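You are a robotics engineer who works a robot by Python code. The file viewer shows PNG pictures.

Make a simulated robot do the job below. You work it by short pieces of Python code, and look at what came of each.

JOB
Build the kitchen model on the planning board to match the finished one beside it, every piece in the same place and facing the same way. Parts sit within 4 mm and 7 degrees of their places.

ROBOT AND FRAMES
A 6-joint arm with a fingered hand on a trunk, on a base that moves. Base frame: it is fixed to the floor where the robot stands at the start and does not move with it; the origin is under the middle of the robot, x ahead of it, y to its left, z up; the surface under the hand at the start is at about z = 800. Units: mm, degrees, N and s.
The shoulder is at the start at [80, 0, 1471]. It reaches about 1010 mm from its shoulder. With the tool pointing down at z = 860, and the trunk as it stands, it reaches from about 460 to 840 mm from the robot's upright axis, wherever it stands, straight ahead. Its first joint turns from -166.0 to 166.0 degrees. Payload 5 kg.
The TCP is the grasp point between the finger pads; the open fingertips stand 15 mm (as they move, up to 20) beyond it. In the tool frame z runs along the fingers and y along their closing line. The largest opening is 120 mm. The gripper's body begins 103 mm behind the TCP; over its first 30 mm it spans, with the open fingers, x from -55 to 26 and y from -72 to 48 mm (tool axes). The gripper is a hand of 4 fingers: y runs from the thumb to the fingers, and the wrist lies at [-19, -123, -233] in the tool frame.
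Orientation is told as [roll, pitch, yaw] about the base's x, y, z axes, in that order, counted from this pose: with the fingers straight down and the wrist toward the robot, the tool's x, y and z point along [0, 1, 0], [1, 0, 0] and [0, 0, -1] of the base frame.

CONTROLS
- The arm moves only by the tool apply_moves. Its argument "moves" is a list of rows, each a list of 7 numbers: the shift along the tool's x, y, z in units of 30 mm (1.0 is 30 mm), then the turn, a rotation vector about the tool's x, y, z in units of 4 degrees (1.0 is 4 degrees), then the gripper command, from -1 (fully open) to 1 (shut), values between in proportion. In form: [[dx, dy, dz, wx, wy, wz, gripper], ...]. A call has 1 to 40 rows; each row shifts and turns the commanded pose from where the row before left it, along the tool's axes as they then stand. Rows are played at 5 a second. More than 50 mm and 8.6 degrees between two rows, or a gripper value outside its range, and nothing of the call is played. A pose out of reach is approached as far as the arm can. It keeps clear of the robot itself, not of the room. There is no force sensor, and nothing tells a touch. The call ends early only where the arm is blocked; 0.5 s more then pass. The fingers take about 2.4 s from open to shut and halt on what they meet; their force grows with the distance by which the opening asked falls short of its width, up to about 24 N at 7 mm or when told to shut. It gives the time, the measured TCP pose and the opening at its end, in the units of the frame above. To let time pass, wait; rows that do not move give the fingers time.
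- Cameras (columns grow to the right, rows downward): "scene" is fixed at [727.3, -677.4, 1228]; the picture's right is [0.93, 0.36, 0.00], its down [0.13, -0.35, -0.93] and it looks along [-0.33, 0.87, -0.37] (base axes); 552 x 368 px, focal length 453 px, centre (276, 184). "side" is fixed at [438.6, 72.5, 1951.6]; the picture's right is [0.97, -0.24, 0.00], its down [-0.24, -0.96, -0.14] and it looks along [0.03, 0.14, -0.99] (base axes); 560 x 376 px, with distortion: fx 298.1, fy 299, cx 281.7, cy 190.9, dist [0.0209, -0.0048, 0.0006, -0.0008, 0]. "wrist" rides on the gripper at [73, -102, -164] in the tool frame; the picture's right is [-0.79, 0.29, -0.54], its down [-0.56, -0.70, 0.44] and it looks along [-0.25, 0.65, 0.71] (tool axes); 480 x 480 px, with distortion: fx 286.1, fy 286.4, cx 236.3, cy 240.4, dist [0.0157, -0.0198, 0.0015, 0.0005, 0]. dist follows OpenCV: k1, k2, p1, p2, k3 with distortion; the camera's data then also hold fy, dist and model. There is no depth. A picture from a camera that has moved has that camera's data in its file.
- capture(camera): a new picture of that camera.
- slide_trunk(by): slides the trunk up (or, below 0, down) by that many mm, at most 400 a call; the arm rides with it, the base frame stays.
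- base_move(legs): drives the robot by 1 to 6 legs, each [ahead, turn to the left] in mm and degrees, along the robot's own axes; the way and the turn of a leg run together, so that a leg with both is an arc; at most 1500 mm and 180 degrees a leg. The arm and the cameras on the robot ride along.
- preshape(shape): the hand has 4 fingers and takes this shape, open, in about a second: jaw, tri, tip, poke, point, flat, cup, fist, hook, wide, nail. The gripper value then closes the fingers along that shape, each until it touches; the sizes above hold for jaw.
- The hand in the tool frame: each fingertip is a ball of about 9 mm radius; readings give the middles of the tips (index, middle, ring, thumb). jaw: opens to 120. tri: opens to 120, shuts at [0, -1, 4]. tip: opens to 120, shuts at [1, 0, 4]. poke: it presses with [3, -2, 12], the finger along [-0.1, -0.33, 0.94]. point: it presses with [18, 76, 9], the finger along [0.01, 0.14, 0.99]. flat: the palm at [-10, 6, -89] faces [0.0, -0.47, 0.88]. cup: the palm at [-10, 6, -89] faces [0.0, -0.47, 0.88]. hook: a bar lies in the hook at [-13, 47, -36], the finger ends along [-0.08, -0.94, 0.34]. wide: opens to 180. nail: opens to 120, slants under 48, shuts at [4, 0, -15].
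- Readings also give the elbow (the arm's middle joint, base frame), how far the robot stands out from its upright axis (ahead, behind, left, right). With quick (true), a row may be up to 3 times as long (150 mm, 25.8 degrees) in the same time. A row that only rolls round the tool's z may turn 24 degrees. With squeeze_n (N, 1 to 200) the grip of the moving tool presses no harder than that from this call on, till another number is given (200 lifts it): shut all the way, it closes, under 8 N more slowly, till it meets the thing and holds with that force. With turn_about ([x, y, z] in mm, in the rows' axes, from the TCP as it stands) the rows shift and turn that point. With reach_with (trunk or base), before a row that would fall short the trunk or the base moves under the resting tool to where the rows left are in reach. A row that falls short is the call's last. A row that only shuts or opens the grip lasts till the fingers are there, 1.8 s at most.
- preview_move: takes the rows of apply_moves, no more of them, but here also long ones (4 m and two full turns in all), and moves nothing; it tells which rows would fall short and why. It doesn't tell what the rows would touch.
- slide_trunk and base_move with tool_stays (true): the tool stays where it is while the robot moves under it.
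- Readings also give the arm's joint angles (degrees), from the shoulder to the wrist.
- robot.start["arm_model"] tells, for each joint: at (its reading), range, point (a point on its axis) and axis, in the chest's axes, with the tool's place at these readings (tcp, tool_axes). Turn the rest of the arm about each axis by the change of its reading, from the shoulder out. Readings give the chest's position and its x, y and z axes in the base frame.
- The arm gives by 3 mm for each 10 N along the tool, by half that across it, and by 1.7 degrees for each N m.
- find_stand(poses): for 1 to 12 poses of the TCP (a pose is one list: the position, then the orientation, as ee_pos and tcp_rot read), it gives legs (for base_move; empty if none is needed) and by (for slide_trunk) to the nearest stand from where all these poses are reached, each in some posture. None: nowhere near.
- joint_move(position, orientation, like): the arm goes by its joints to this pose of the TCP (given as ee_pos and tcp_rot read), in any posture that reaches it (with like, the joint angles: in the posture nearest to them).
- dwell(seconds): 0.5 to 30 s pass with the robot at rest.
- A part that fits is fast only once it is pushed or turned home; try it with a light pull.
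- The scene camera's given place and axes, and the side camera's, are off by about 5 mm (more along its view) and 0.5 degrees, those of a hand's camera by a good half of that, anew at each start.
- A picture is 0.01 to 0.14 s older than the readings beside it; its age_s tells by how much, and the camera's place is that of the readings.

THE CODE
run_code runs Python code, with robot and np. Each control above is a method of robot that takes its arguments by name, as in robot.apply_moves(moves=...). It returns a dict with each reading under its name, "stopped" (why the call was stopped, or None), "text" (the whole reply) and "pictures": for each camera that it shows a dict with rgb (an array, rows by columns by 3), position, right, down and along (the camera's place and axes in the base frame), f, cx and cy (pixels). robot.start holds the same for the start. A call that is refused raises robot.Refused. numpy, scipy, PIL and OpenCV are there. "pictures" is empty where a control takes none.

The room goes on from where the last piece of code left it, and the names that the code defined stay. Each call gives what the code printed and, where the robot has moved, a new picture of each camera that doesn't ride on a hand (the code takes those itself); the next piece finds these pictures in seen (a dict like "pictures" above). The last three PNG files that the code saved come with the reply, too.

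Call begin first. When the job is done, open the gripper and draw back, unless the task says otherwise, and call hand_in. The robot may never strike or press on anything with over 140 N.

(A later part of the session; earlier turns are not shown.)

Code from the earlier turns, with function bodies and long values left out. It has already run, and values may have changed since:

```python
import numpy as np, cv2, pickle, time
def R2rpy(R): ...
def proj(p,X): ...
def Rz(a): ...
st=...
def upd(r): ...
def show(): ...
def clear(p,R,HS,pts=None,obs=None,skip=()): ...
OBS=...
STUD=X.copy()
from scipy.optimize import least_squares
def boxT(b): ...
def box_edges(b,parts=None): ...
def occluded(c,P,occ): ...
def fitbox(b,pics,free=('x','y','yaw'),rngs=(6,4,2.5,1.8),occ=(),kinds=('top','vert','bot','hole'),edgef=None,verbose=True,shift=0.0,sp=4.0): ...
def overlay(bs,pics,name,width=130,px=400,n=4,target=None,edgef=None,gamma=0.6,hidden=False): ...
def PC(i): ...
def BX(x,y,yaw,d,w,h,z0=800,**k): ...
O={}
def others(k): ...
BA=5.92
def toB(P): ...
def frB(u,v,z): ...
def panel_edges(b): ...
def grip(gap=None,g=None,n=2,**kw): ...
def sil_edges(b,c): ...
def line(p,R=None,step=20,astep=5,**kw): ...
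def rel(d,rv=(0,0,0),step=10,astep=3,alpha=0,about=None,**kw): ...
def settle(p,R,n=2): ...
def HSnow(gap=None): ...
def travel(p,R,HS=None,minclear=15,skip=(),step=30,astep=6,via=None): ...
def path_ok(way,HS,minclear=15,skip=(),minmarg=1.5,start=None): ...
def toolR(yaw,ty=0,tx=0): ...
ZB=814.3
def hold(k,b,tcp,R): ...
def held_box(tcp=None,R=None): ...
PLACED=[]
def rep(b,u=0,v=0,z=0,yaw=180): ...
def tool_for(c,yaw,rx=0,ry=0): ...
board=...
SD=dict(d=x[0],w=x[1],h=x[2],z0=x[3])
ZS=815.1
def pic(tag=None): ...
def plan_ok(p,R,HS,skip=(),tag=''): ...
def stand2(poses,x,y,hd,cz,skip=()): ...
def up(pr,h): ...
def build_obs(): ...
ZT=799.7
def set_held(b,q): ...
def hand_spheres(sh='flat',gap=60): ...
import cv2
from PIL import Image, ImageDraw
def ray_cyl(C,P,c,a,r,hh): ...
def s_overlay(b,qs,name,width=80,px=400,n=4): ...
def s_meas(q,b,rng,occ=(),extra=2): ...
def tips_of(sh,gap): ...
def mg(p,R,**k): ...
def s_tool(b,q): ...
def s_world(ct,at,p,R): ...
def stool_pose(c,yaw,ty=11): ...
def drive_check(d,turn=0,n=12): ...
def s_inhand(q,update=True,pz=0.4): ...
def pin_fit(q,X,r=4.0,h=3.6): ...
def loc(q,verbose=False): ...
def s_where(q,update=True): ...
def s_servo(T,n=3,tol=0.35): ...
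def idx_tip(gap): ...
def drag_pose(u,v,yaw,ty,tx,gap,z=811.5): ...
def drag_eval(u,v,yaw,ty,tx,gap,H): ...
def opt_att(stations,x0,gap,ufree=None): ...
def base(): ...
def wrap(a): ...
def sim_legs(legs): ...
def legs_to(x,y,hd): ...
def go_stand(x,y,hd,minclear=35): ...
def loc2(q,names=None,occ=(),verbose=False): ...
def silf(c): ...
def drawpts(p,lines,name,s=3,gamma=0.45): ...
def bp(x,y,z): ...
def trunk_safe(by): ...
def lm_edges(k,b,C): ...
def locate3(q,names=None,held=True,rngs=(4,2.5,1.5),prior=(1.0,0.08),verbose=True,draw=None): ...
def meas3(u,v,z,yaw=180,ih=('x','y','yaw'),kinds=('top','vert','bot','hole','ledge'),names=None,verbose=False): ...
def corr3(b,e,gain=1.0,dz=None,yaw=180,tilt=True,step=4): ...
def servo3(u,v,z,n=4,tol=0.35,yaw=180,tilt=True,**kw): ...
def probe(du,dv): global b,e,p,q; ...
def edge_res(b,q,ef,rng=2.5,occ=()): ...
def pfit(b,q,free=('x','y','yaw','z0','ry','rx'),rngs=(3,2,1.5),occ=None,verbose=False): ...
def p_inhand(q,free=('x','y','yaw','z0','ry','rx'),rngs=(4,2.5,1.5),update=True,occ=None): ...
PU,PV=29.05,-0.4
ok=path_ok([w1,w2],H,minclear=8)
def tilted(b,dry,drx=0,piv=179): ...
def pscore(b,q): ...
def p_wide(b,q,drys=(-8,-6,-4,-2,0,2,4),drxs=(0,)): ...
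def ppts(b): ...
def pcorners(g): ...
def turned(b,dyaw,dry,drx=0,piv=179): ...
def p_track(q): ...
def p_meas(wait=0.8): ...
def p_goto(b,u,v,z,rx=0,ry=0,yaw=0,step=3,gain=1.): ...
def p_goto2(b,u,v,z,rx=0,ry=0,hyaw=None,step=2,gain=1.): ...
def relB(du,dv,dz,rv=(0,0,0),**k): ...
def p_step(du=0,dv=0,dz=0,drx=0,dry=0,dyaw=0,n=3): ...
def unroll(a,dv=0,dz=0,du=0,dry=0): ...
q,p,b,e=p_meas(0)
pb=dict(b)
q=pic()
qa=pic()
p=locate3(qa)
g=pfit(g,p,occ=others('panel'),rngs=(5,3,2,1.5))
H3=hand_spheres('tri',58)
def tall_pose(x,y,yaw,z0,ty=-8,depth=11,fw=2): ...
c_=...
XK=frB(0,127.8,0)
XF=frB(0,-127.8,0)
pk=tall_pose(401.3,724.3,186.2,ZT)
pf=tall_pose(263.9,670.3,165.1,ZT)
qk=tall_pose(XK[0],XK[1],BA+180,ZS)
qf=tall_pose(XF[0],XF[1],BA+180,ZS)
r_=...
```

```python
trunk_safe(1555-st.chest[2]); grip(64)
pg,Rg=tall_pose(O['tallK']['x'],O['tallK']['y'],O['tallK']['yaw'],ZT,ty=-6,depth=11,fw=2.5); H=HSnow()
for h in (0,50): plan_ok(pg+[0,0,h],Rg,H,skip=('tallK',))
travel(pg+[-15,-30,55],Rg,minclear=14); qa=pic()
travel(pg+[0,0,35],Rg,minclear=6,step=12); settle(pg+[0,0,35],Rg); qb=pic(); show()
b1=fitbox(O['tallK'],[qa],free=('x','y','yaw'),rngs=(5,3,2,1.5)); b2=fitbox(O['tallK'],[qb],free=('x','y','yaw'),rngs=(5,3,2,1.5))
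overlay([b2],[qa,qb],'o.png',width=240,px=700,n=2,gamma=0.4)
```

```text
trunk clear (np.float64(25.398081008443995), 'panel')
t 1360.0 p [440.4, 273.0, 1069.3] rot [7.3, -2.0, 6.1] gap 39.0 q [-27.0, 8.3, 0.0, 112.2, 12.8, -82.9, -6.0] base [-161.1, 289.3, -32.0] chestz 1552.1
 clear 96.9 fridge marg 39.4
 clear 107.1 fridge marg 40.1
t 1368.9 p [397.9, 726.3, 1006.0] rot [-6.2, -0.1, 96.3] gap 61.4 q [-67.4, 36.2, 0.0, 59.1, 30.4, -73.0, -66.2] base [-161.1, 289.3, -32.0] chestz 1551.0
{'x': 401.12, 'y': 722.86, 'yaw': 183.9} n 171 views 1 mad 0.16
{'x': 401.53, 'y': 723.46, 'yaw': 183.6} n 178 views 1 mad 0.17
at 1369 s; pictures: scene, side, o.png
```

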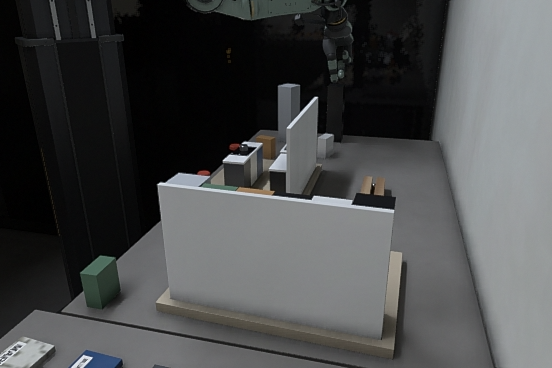

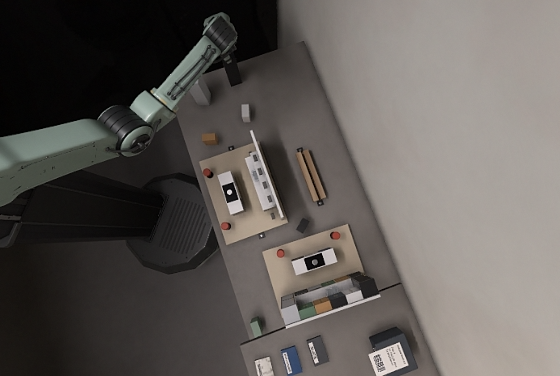

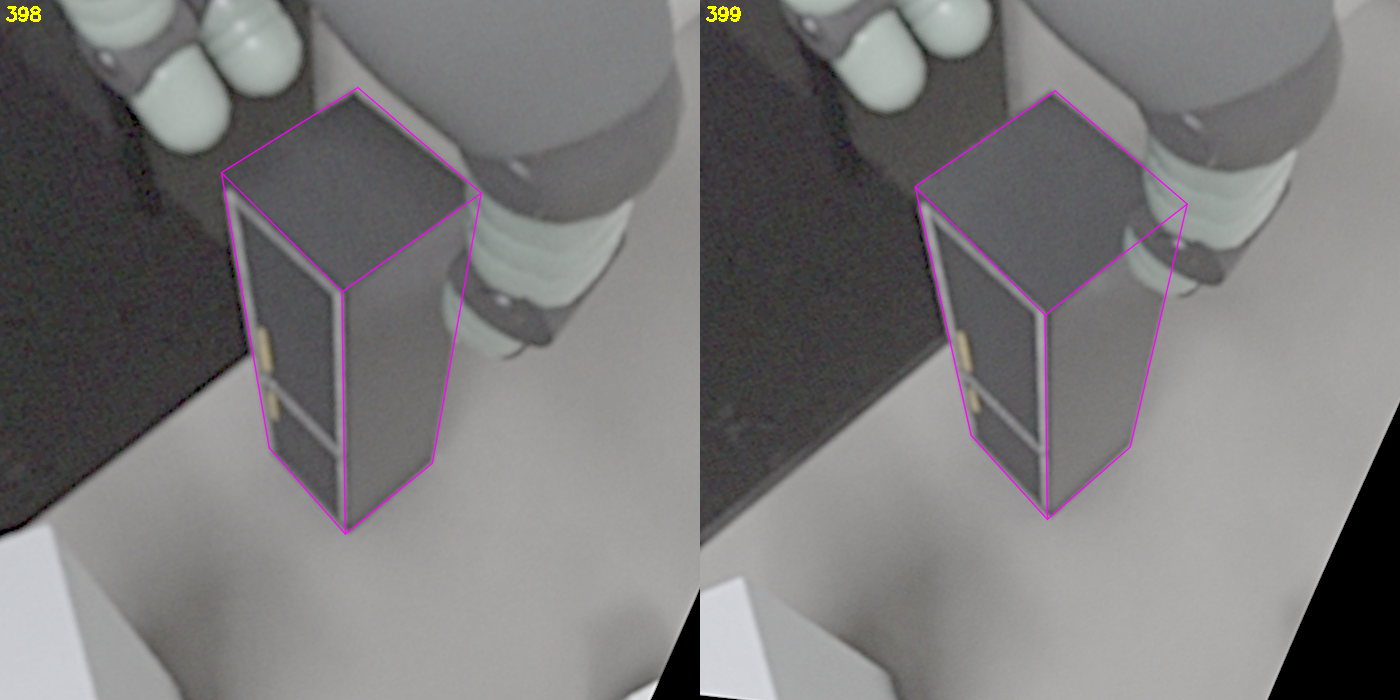

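```python
for qq in (qa,qb):
    f_=fitbox(b2,[qq],free=('x','y','yaw','h'),rngs=(4,3,2,1.5))
    f_=fitbox(b2,[qq],free=('x','y','yaw','h','d','w'),rngs=(4,3,2,1.5))
    f3_=fitbox(b2,[qq],free=('x','y','yaw','h'),rngs=(4,3,2,1.5),edgef=lambda b:sil_edges(b,qq['position']))
    for o in edge_res(f_,qq,box_edges,rng=3): print('   ',o)
overlay([f_],[qb],'o.png',width=200,px=900,n=1,gamma=0.4)
```

```text
{'x': 401.34, 'y': 723.15, 'yaw': 183.89, 'h': 176.22} n 170 views 1 mad 0.15
{'x': 400.99, 'y': 722.44, 'yaw': 184.37, 'h': 176.98, 'd': 48.02, 'w': 48.79} n 173 views 1 mad 0.12
{'x': 401.44, 'y': 722.92, 'yaw': 185.32, 'h': 177.12} n 107 views 1 mad 0.14
    (0, 'top', [65, 475, 977], [63, 427, 977], 6, [-0.9, -0.3], [0.05, -0.1, -0.16])
    (1, 'top', [65, 475, 977], [17, 477, 977], 9, [0.6, -0.8], [1.25, 0.4, 0.86])
    (5, 'vert', [63, 427, 800], [63, 427, 977], 27, [0.2, 1.0], [0.08, -0.06, -0.18])
    (6, 'top', [17, 477, 977], [15, 428, 977], 12, [-0.9, -0.4], [0.74, 0.27, -0.09])
    (7, 'top', [63, 427, 977], [15, 428, 977], 8, [0.6, -0.8], [-0.16, -0.41, -0.85])
    (10, 'vert', [17, 477, 800], [17, 477, 977], 44, [0.5, 0.9], [0.05, 0.03, 0.12])
    (11, 'vert', [15, 428, 800], [15, 428, 977], 44, [0.4, 0.9], [0.11, 0.02, -0.11])
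{'x': 401.6, 'y': 723.53, 'yaw': 183.59, 'h': 176.72} n 179 views 1 mad 0.15
{'x': 401.41, 'y': 723.23, 'yaw': 183.67, 'h': 177.17, 'd': 47.77, 'w': 49.51} n 179 views 1 mad 0.15
{'x': 401.85, 'y': 723.4, 'yaw': 185.36, 'h': 177.52} n 117 views 1 mad 0.16
    (0, 'top', [65, 476, 977], [63, 427, 977], 6, [-0.9, -0.3], [0.02, -0.24, -0.52])
    (1, 'top', [65, 476, 977], [18, 478, 977], 10, [0.6, -0.8], [1.2, 0.68, 0.24])
    (5, 'vert', [63, 427, 800], [63, 427, 977], 34, [0.1, 1.0], [0.05, -0.03, -0.14])
    (6, 'top', [18, 478, 977], [16, 429, 977], 12, [-0.9, -0.5], [0.97, 0.53, -0.12])
    (7, 'top', [63, 427, 977], [16, 429, 977], 6, [0.6, -0.8], [-0.59, -0.42, -1.33])
    (10, 'vert', [18, 478, 800], [18, 478, 977], 44, [0.5, 0.9], [0.08, 0.03, 0.18])
    (11, 'vert', [16, 429, 800], [16, 429, 977], 44, [0.3, 0.9], [0.14, 0.02, -0.14])
at 1369 s; pictures: o.png
```

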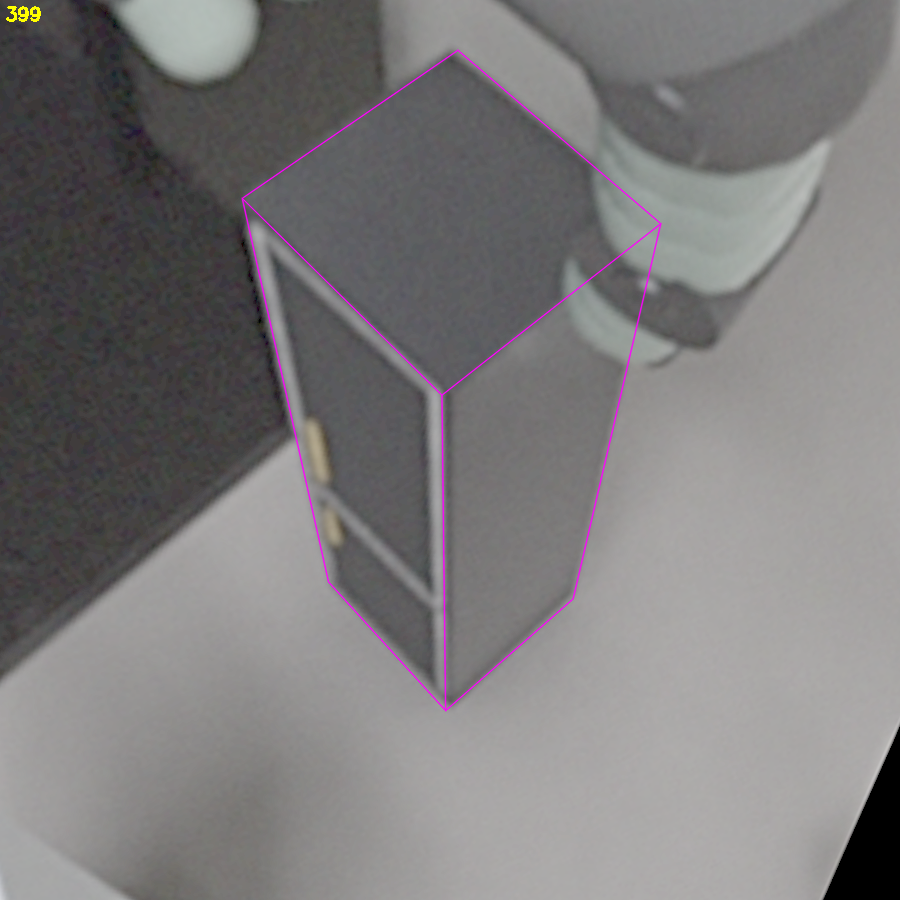

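```python
def tall_prims(b):
    Rb,c=boxT(b); d,w,h=b['d']/2,b['w']/2,b['h']; ri=b.get('ri',1.8); W=lambda *x:c+Rb@np.array(x,float); f=d+b.get('rf',0.2); pol=b.get('pol',1)
    P=[('ridge',W(f,w-ri,8),W(f,w-ri,h-8),pol),('ridge',W(f,-w+ri,8),W(f,-w+ri,h-8),pol),('ridge',W(f,-w+7,h-b.get('rt',1.8)),W(f,w-7,h-b.get('rt',1.8)),pol),('ridge',W(f,-w+9,b.get('rm',71)),W(f,w-9,b.get('rm',71)),pol),
       ('edge',W(-d,w,4),W(-d,w,h-4),0),('edge',W(-d,-w+2,h),W(-d,w-2,h),0),('edge',W(-d+2,-w,h),W(d-2,-w,h),0),('edge',W(-d+2,w,h),W(d-6,w,h),0),('edge',W(-d+2,w,0),W(d-5,w,0),0),('edge',W(d,-w+3,0),W(d,w-3,0),0)]
    if pol<0: P+=[('edge',W(d,w,4),W(d,w,h-4),0)][:0]
    return P
def g_meas(q,prims,rng,occ=(),sp=4.,counts=None,thr=1.5):
    if '_F' not in q or q['_F'][0] is not q['rgb']: q['_F']=(q['rgb'],cv2.GaussianBlur((q['rgb'].astype(np.float32)/255)**2.2,(0,0),0.6))
    F=q['_F'][1]; C=q['position']; out=[]
    HS=hand_spheres(q['shape'],q['gap']+4); HW=q['tcp']+HS[:,:3]@q['R'].T
    for j,(kind,A,B,pol) in enumerate(prims):
        n=max(3,int(np.linalg.norm(B-A)/sp)); ts=np.linspace(0,1,n); P=A+(B-A)*ts[:,None]; uv=proj(q,P); T=proj(q,P+(B-A)/np.linalg.norm(B-A))-uv; T/=np.linalg.norm(T,axis=1)[:,None]; N=np.c_[-T[:,1],T[:,0]]
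        oc=occluded(C,P,list(occ)) if len(occ) else np.zeros(n,bool); s=np.arange(-rng-2,rng+2.01,.25)
        for i in range(n):
            if oc[i] or not(5<uv[i,0]<474 and 5<uv[i,1]<474): continue
            L=np.linalg.norm(P[i]-C); w=(P[i]-C)/L; t=(HW-C)@w
            if np.any((np.linalg.norm(HW-C-t[:,None]*w,axis=1)<HS[:,3]+3)&(t<L+3)&(t>70)): continue
            G=(uv[i]+s[None,:,None]*N[i]+np.array([-1,0,1])[:,None,None]*T[i]).astype(np.float32); pr=cv2.remap(F,G[...,0],G[...,1],cv2.INTER_CUBIC).mean(0); m=pr.mean()+0.004
            if kind=='edge': g=np.linalg.norm(pr[12:-4]-pr[4:-12],axis=1)/m
            else: pl=pr.mean(1); g=pol*(2*pl[8:-8]-pl[:-16]-pl[16:])/m
            ss=s[8:-8]; k=np.argmax(g)
            if g[k]<0.07*thr or k in(0,len(g)-1): continue
            ww=np.clip(g-.6*g[k],0,None)*(abs(ss-ss[k])<1.5); out.append((j,ts[i],uv[i]+N[i]*(ww*ss).sum()/ww.sum(),N[i],min(1,g[k]/0.4)))
    return out
def g_fit(b,qs,pf,free,rngs=(3,2,1.5),occ=(),prior={},verbose=True,detail=False):
    b=dict(b); b0=dict(b)
    for rng in rngs:
        Ms=[g_meas(q,pf(b),rng,occ) for q in qs]
        def f(x,split=False):
            bb={**b,**dict(zip(free,x))}; Pm=pf(bb); r=[]
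            for q,M in zip(qs,Ms):
                P=np.array([Pm[m[0]][1]+(Pm[m[0]][2]-Pm[m[0]][1])*m[1] for m in M]); r.append(((proj(q,P)-np.array([m[2] for m in M]))*np.array([m[3] for m in M])).sum(1)*(1 if split else np.array([m[4] for m in M])))
            return r if split else np.concatenate(r+[np.array([(bb[k]-b0[k])/prior[k]*.5 for k in prior])])
        s=least_squares(f,[b[k] for k in free],loss='soft_l1',f_scale=.35); b.update(dict(zip(free,s.x)))
    rs=f(s.x,True); b['_n']=int(sum((abs(r)<.6).sum() for r in rs))
    if verbose: print({k:round(float(b[k]),2) for k in free},'n',[len(M) for M in Ms],'good',b['_n'],'mad %.2f'%np.median(abs(np.concatenate(rs))))
    if detail:
        for M,r in zip(Ms,rs): js=np.array([m[0] for m in M]); print('   ',{int(j):(int((js==j).sum()),round(float(np.median(r[js==j])),2)) for j in np.unique(js)})
    return b
def g_overlay(b,q,pf,name,width=220,px=800,gamma=0.5,others_=()):
    tg=np.array([b['x'],b['y'],b['z0']+b['h']*0.45]); uv=np.ravel(proj(q,tg)); hw=width*q['f']/np.linalg.norm(tg-q['position'])/2; z=px/(2*hw)
    A=np.array([[z,0,px/2-z*uv[0]],[0,z,px/2-z*uv[1]]]); im=(255*(cv2.warpAffine(q['rgb'],A,(px,px),flags=cv2.INTER_CUBIC)/255.)**gamma).astype(np.uint8).copy()
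    for kind,P0,P1,pol in pf(b):
        for w in (np.c_[proj(q,P0+(P1-P0)*np.linspace(0,1,14)[:,None]),np.ones(14)]@A.T): cv2.circle(im,tuple(w.round().astype(int)),1,(255,0,255),-1)
    Image.fromarray(im).save(name); return im
tk=dict(O['tallK'],x=401.6,y=723.5,yaw=186.,ri=1.8,rt=1.8,rm=71.,rf=0.2,rx=0.,ry=0.)
for qq in (qa,qb): f_=g_fit(tk,[qq],tall_prims,('x','y','yaw','ri','rt','rm'),rngs=(4,3,2,1.5),detail=True)
g_overlay(f_,qb,tall_prims,'o.png',width=170);
```

```text
{'x': 401.27, 'y': 722.83, 'yaw': 185.64, 'ri': 3.24, 'rt': 3.66, 'rm': 74.19} n [129] good 128 mad 0.06
    {0: (39, -0.01), 1: (17, -0.02), 2: (8, 0.05), 3: (7, -0.05), 4: (22, 0.03), 5: (3, 0.12), 6: (8, -0.12), 7: (5, -0.02), 8: (10, 0.15), 9: (10, 0.02)}
{'x': 401.77, 'y': 723.44, 'yaw': 185.29, 'ri': 3.03, 'rt': 3.8, 'rm': 74.05} n [139] good 133 mad 0.08
    {0: (39, 0.02), 1: (18, 0.01), 2: (8, 0.02), 3: (7, -0.03), 4: (30, -0.03), 5: (3, 0.25), 6: (10, -0.61), 7: (4, 0.14), 8: (10, 0.27), 9: (10, 0.04)}
at 1369 s; pictures: o.png
```

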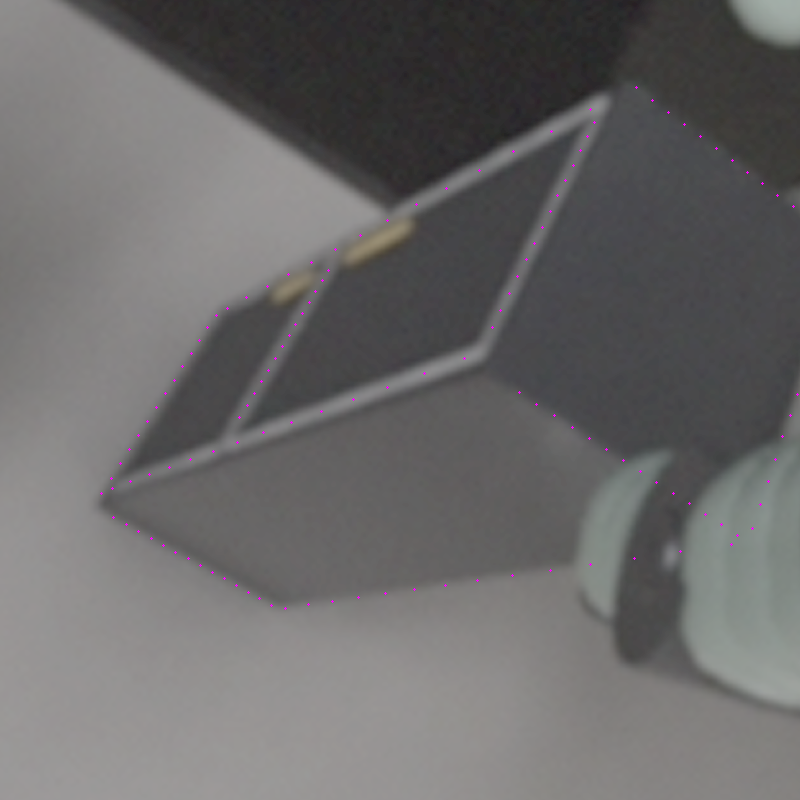

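```python
tk=dict(f_,ri=3.13,rt=3.73,rm=74.1,yaw=185.5); O['tallK']=tk; build_obs()
pg,Rg=tall_pose(tk['x'],tk['y'],tk['yaw'],ZT,ty=-6,depth=11,fw=2.0)
line(pg+[0,0,25],Rg); line(pg,Rg,step=6); settle(pg,Rg); q=pic(); f_=g_fit(tk,[q],tall_prims,('x','y','yaw'))
print('top centre in tool',((np.array([f_['x'],f_['y'],ZT+177-11])-q['tcp'])@q['R']).round(1))
grip(51,squeeze_n=200); grip(42.5,n=3); q=pic(); print(q['gap'],q['tips'])
f_=g_fit(f_,[q],tall_prims,('x','y','yaw','rx','ry'),detail=True)
hold('tallK',f_,q['tcp'],q['R']); build_obs()
def t_track(q,pf=tall_prims,free=('x','y','yaw','rx','ry'),occ=None,piv=166,need=0.8,nref=[0]):
    hb=held_box(q['tcp'],q['R']); oc=list(O.values()) if occ is None else occ; best=None
    for dy,dr,dx in [(0,0,0),(0,0,1.2),(0,0,-1.2),(0,1.2,0),(0,-1.2,0),(3,0,0),(-3,0,0)]:
        g=g_fit(turned(hb,dy,dr,dx,piv),[q],pf,free,rngs=(4,2.5,1.5),occ=oc,verbose=False)
        if best is None or g['_n']>best['_n']: best=g
        if g['_n']>=need*hb.get('_n',1e9): break
    g=best; print('  in hand d',{k:round(float(g[k]-hb[k]),2) for k in free},'good',g['_n'],'gap',q['gap']); set_held(g,q); return g
rel([0,0,12],step=3); q=pic(); g=t_track(q)
for i in range(2): rel([0,0,10],step=4); q=pic(); g=t_track(q)
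g_overlay(g,q,tall_prims,'o.png',width=170); print({k:round(float(g[k]),2) for k in ('x','y','z0','yaw','rx','ry')})
```

```text
{'x': 402.18, 'y': 723.11, 'yaw': 185.4} n [124] good 120 mad 0.08
top centre in tool [-1.9 -1.6  5. ]
45.0 [[11.6, 31.8, 4.9], [-11.5, 31.8, 4.1], [-32.8, -4.8, -78.2], [-0.4, -31.3, 3.0]]
{'x': 402.38, 'y': 722.87, 'yaw': 185.85, 'rx': 0.32, 'ry': -0.06} n [130] good 128 mad 0.06
    {0: (39, -0.01), 1: (21, -0.02), 2: (8, -0.05), 3: (7, -0.07), 4: (25, -0.02), 6: (9, -0.09), 7: (1, 1.09), 8: (10, 0.02), 9: (10, 0.05)}
  in hand d {'x': -3.01, 'y': -0.34, 'yaw': 0.1, 'rx': -0.05, 'ry': -1.01} good 130 gap 45.3
  in hand d {'x': -0.09, 'y': 0.58, 'yaw': -0.2, 'rx': -0.21, 'ry': 0.01} good 134 gap 44.7
  in hand d {'x': 0.3, 'y': 0.24, 'yaw': -0.1, 'rx': -0.05, 'ry': 0.09} good 136 gap 45.1
{'x': 399.36, 'y': 723.2, 'z0': 831.45, 'yaw': 185.71, 'rx': 0.04, 'ry': -0.99}
at 1382 s; pictures: scene, side, o.png
```

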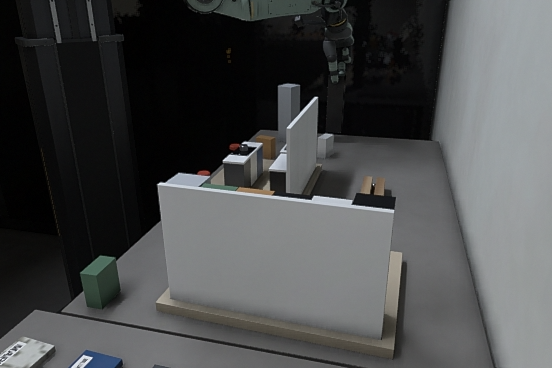

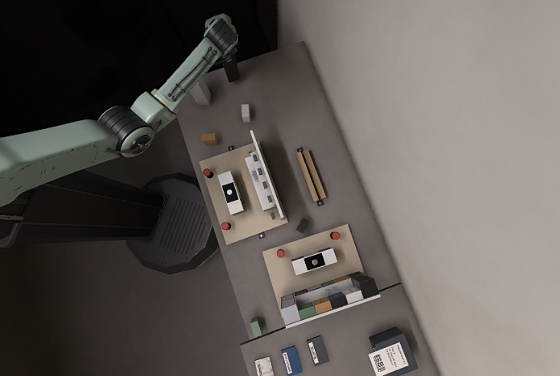

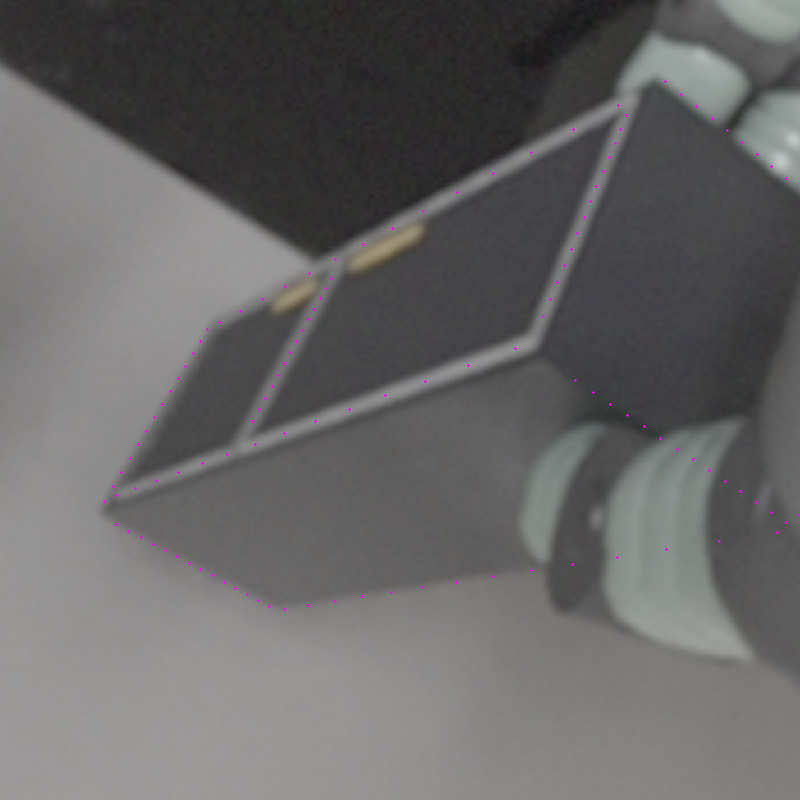

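```python
KU,KV=toB(STUD[0])[:2]; print(KU,KV)
H=HSnow()
w1=tool_for(np.array([399,715,876.]),BA+180); w2=tool_for(frB(-10,215,876),BA+180); w3=tool_for(frB(-8,165,840),BA+180); w4=tool_for(frB(-5,136,ZS+10),BA+180)
ok=path_ok([w1,w2,w3,w4],H,minclear=3); print(ok,R2rpy(w4[1]).round(1)); print(path_ok([w1,w2,w3],H,minclear=3)); assert ok[0]
line(*w1,step=12); line(*w2,step=18); line(*w3,step=12); 
def t_meas(u,v,z=ZS,pf=tall_prims,wait=0,draw=None):
    if wait: upd(robot.dwell(seconds=wait))
    q=pic(); t_track(q,pf); p=locate3(q,verbose=bool(draw),draw=draw); b=held_box(p['tcp'],p['R']); e=np.array(rep(b,u,v,z)); print('    at',e,'cmd-read %.1f'%(st.cp[2]-q['tcp'][2])); return q,p,b,e
q,p,b,e=t_meas(KU,KV,draw='l.png'); g_overlay(b,p,tall_prims,'o.png',width=200); show()
```

```text
-0.042820273207211774 127.90174970373397
(False, (2.9, 'panel'), np.float64(15.404693129899101)) [-6.9 -0.4 95.6]
(True, (4.8, 'panel'), np.float64(15.404693129899101))
Traceback (most recent call last):
  File "code212", line 4, in <module>
    ok=path_ok([w1,w2,w3,w4],H,minclear=3); print(ok,R2rpy(w4[1]).round(1)); print(path_ok([w1,w2,w3],H,minclear=3)); assert ok[0]
                                                                                                                             ~~^^^
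AssertionError
at 1382 s; pictures: none, as the robot has not moved
```

```python
w2=tool_for(frB(-18,215,876),BA+180); w3=tool_for(frB(-15,160,836),BA+180)
ok=path_ok([w1,w2,w3],H,minclear=8); print(ok); assert ok[0]
line(*w1,step=12); line(*w2,step=18); line(*w3,step=12)
def t_meas(u,v,z=ZS,pf=tall_prims,wait=0,draw=None):
    if wait: upd(robot.dwell(seconds=wait))
    q=pic(); t_track(q,pf); p=locate3(q,verbose=bool(draw),draw=draw); b=held_box(p['tcp'],p['R']); e=np.array(rep(b,u,v,z)); print('    at',e,'cmd-read %.1f'%(st.cp[2]-q['tcp'][2])); return q,p,b,e
q,p,b,e=t_meas(KU,KV,draw='l.png'); g_overlay(b,p,tall_prims,'o.png',width=200); show()
```

```text
(True, (11.8, 'panel'), np.float64(15.070128574353404))
  in hand d {'x': -1.56, 'y': -1.3, 'yaw': 0.14, 'rx': 0.31, 'ry': -0.61} good 108 gap 44.9
loc3 n 173 e [-1.32  2.86 -0.36 -0.19 -0.05  0.12] mad 0.30 {'board': 31, 'orange': 31, 'top_isl': 4, 'top_long': 34, 'panel': 51, 'stud': 22}
    at [-17.74  31.93  20.8    0.4    0.53  -0.77] cmd-read -0.4
t 1388.6 p [374.9, 425.1, 1006.7] rot [-6.7, -0.4, 95.7] gap 44.9 q [-38.7, 14.8, 0.0, 93.9, 37.8, -98.9, -82.0] base [-161.1, 289.3, -32.0] chestz 1551.0
at 1389 s; pictures: scene, side, l.png, o.png
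```

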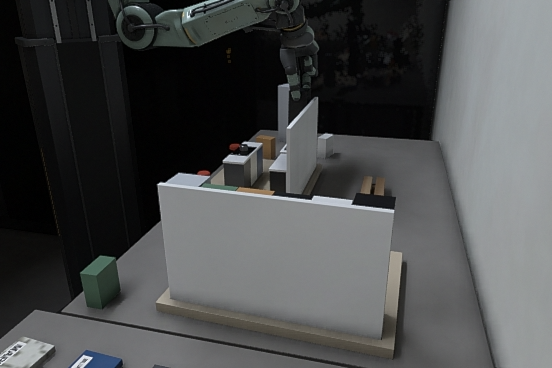

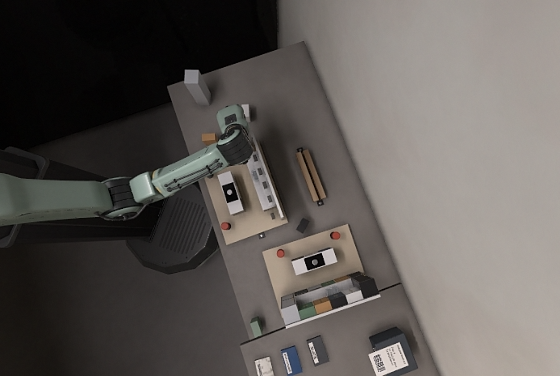

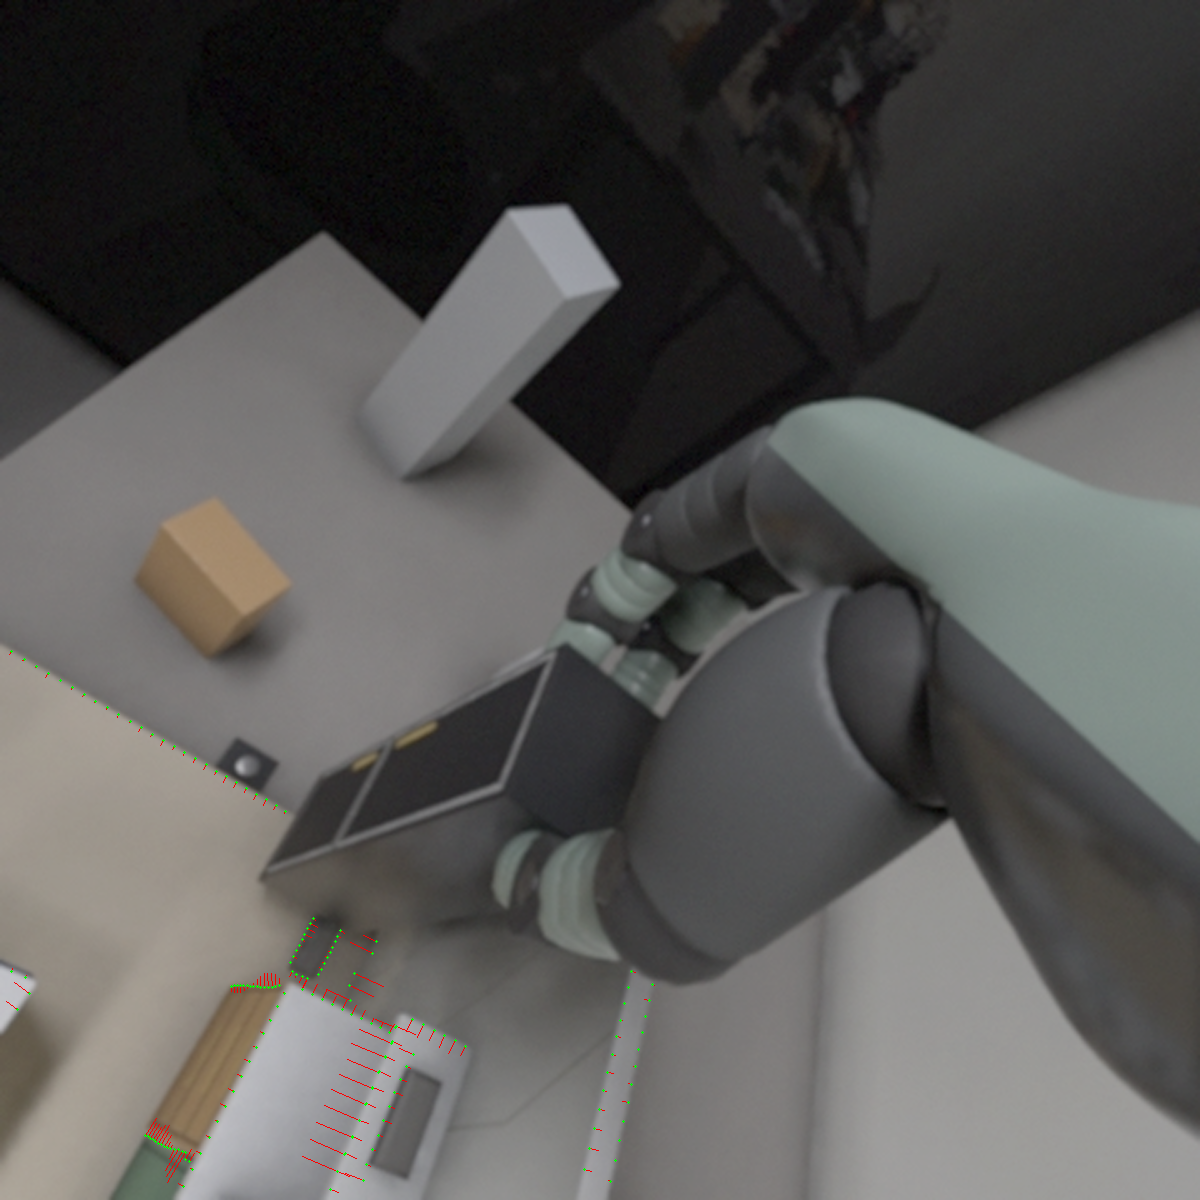

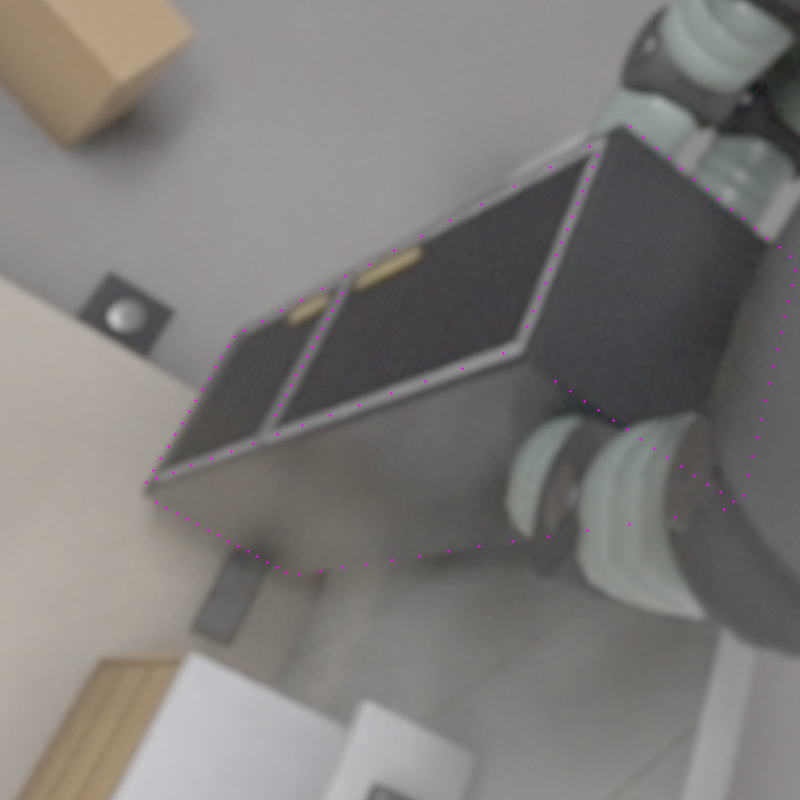

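```python
def lm_edges(k,b,C):
    if k.startswith('top_'): return sil_edges(b,C)
    if k in('blue','white','dark','orange','green','dish','oven'):
        E=box_edges(b); vs={'orange':101,'oven':-101,'blue':76,'dark':-76}
        return [e for e in E if e[4]=='bot' or (e[4]=='vert' and k in vs and abs(toB(e[0])[1]-vs[k])<4)]
    if k=='panel':
        E=[e for e in panel_edges(b) if e[4] in('top','vert')]
        for j,sb_ in enumerate(LST):
            if WORD[j] not in PLACED: E+=sil_edges(sb_,C)
        return E
    if k in('tallK','fridge'): return sil_edges(b,C)
    return box_edges(b)
WORD=['w_white','w_dark','w_orange','w_green']; LST=[]
pb=O['panel']; held_=st.held; st.held=None
pics_=[locate3(PC(i),verbose=True) for i in (396,397)]; st.held=held_
for pp in pics_:
    g=pfit(pb,pp,occ=others('panel')); print(rep(g,PU,PV,ZB))
    for v in (76.6,25.5,-25.5,-76.6):
        X=frB(11.6,v+0.4,0); sb_=BX(X[0],X[1],BA,SD['d'],SD['w'],SD['h'],g['z0']+g['lz'])
        f_=fitbox(sb_,[pp],free=('x','y'),edgef=lambda b:sil_edges(b,pp['position']),rngs=(3,2,1.5),sp=2,verbose=False); f2_=fitbox(f_,[pp],free=('x','y','d','w'),edgef=lambda b:sil_edges(b,pp['position']),rngs=(2,1.5),sp=2,verbose=False)
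        print('   ',toB(np.array([f_['x'],f_['y'],f_['z0']])).round(2),round(f2_['d'],2),round(f2_['w'],2))
```

```text
loc3 n 348 e [-0.52  0.57  0.3  -0.17 -0.    0.03] mad 0.11 {'board': 24, 'orange': 15, 'oven': 13, 'top_long': 103, 'panel': 171, 'stud': 22}
loc3 n 351 e [ 0.68  0.79 -0.01 -0.14 -0.05 -0.01] mad 0.12 {'board': 26, 'orange': 14, 'top_isl': 1, 'oven': 12, 'top_long': 88, 'panel': 188, 'stud': 22}
[  0.14   0.97 -14.5    0.04   0.16  -0.02]
    [ 11.26  77.99 929.6 ] 12.34 24.41
    [ 11.35  26.63 929.6 ] 12.35 24.4
    [ 10.13 -25.07 929.6 ] 12.85 25.71
    [ 11.58 -76.26 929.6 ] 12.39 24.54
[  0.11   0.89 -14.41   0.08   0.13  -0.01]
    [ 11.19  77.9  929.69] 12.37 24.43
    [ 11.3   26.53 929.69] 12.41 24.41
    [ 11.33 -24.86 929.69] 11.1 24.44
    [ 11.5  -76.27 929.69] 12.47 24.53
at 1389 s; pictures: none, as the robot has not moved
```

```python
s_=51.1/51.38
pb2=dict(pb,w=pb['w']*s_,h=pb['h']*s_,lz=pb['lz']*s_,ld=pb['ld']*s_,lw=pb['lw']*s_,d=pb['d']*s_,z0=pb['z0']+2.2)
def ledge_studs(g):
    Rb,c=boxT(g); return [BX(*(c+Rb@np.array([g.get('sx',17.75),-y,g['lz']]))[:2],g['yaw'],SD['d'],SD['w'],SD['h'],(c+Rb@np.array([g.get('sx',17.75),-y,g['lz']]))[2]) for y in (76.65,25.55,-25.55,-76.65)]
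for pp in pics_:
    g=pfit(pb2,pp,occ=others('panel')); print(rep(g,PU,PV,ZB),'top',round(g['z0']+g['h'],1),'ledge',round(g['z0']+g['lz'],1))
    for sb_ in ledge_studs(g):
        f_=fitbox(sb_,[pp],free=('x','y'),edgef=lambda b:sil_edges(b,pp['position']),rngs=(2,1.5),sp=2,verbose=False); print('   ',toB(np.array([f_['x'],f_['y'],f_['z0']])).round(2),toB(np.array([sb_['x'],sb_['y'],0]))[:2].round(2))
O['panel']=g; LST=ledge_studs(g); build_obs()
p=locate3(q,draw='l.png'); b=held_box(p['tcp'],p['R']); print(rep(b,KU,KV,ZS))
```

```text
[ -0.44   1.27 -12.6    0.05   0.15  -0.02] top 997.1 ledge 930.8
    [ 10.86  77.79 930.61] [10.85 77.84]
    [ 10.9   26.87 930.74] [10.89 26.74]
    [ 10.52 -24.39 930.87] [ 10.93 -24.36]
    [ 11.07 -75.41 931.  ] [ 10.97 -75.46]
[ -0.44   1.18 -12.25   0.07   0.14  -0.01] top 997.4 ledge 931.1
    [ 10.79  77.71 930.95] [10.79 77.73]
    [ 10.86  26.73 931.08] [10.85 26.63]
    [ 10.85 -24.39 931.21] [ 10.92 -24.47]
    [ 10.95 -75.46 931.33] [ 10.98 -75.57]
loc3 n 145 e [-1.66  3.29  0.3  -0.41 -0.07  0.09] mad 0.16 {'board': 31, 'orange': 15, 'top_isl': 4, 'top_long': 34, 'panel': 39, 'stud': 22}
[-18.04  31.7   21.48   0.36   0.76  -0.78]
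at 1389 s; pictures: l.png
```

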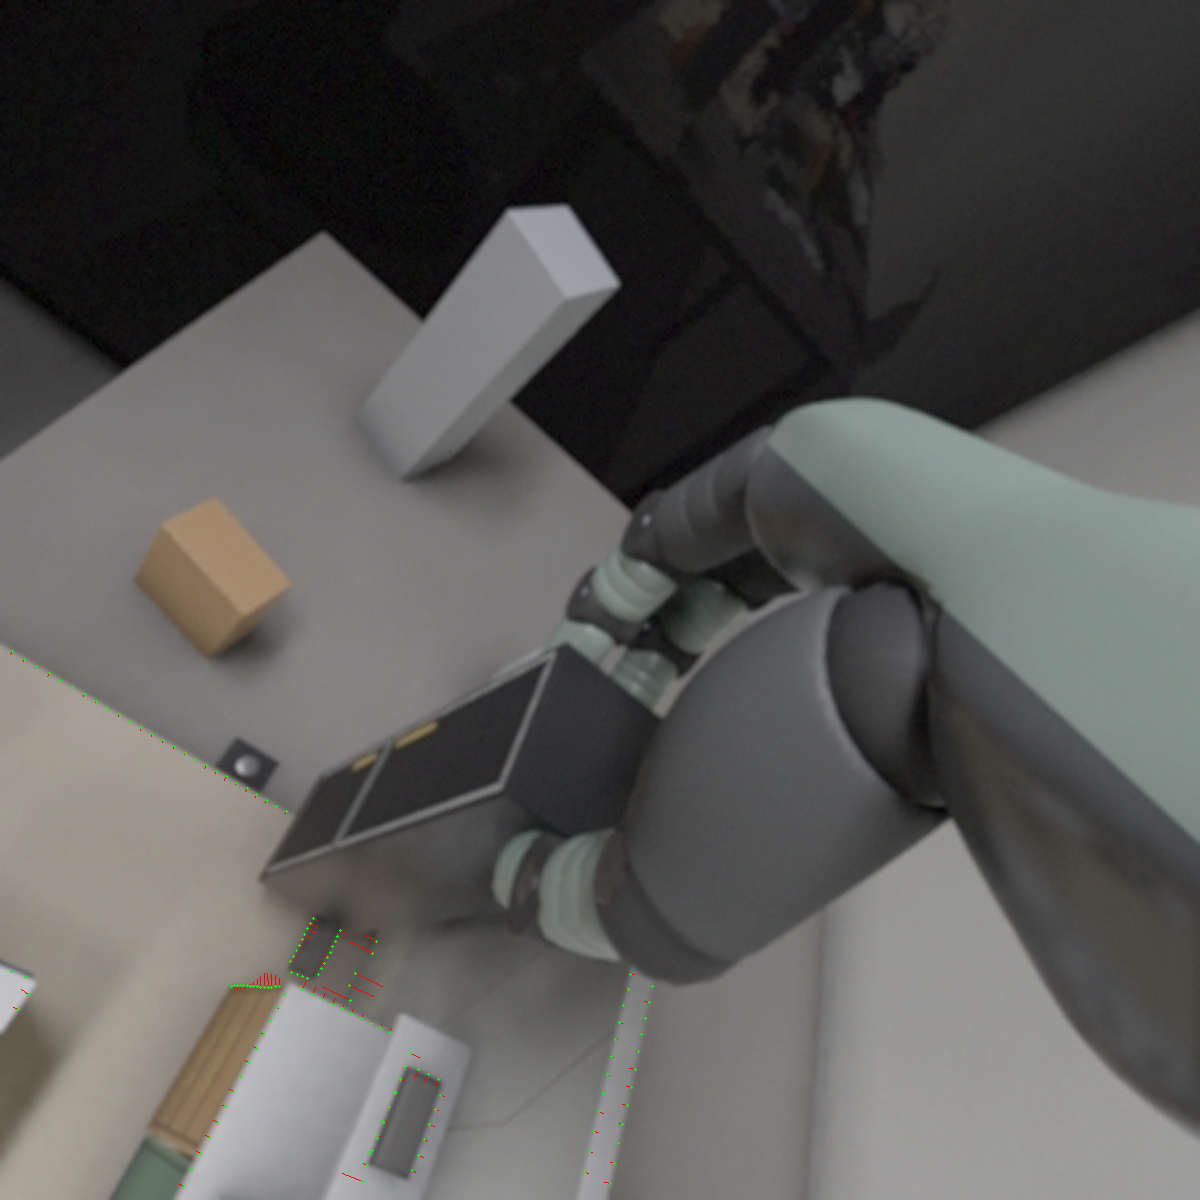

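```python
board_full=dict(board); board={k:v for k,v in board.items() if k not in('hd','hw','hx','hy')}
def off(e,du=0,dv=0,dz=0): 
    x=np.array(e,float).copy(); x[:3]-=[du,dv,dz]; return x
corr3(b,off(e,-4,5,9),step=6); q,p,b,e=t_meas(KU,KV)
corr3(b,off(e,-1,1.2,7),step=2); q,p,b,e=t_meas(KU,KV)
corr3(b,off(e,-0.1,0.3,6),step=1,gain=0.9); q,p,b,e=t_meas(KU,KV,draw='l.png'); g_overlay(b,p,tall_prims,'o.png',width=200);
```

```text
in hand d {'x': -1.11, 'y': 3.04, 'yaw': 4.56, 'rx': -0.27, 'ry': 0.24} good 92 gap 44.9
    at [-4.56  9.32  9.94  4.52 -0.5   0.24] cmd-read -0.4
  in hand d {'x': -1.14, 'y': -1.31, 'yaw': -4.76, 'rx': -0.41, 'ry': -0.78} good 90 gap 45.1
    at [-1.44  0.55  5.42 -4.67 -0.31 -0.46] cmd-read -1.1
  in hand d {'x': -0.08, 'y': -1.31, 'yaw': -1.07, 'rx': 0.31, 'ry': 0.01} good 82 gap 45.5
loc3 n 151 e [-1.24  2.99 -0.65 -0.32 -0.18 -0.02] mad 0.15 {'board': 32, 'orange': 15, 'top_isl': 9, 'top_long': 45, 'panel': 50}
    at [-0.3  -1.41  8.33 -1.78  0.32  0.25] cmd-read -2.2
at 1394 s; pictures: scene, side, l.png, o.png
```

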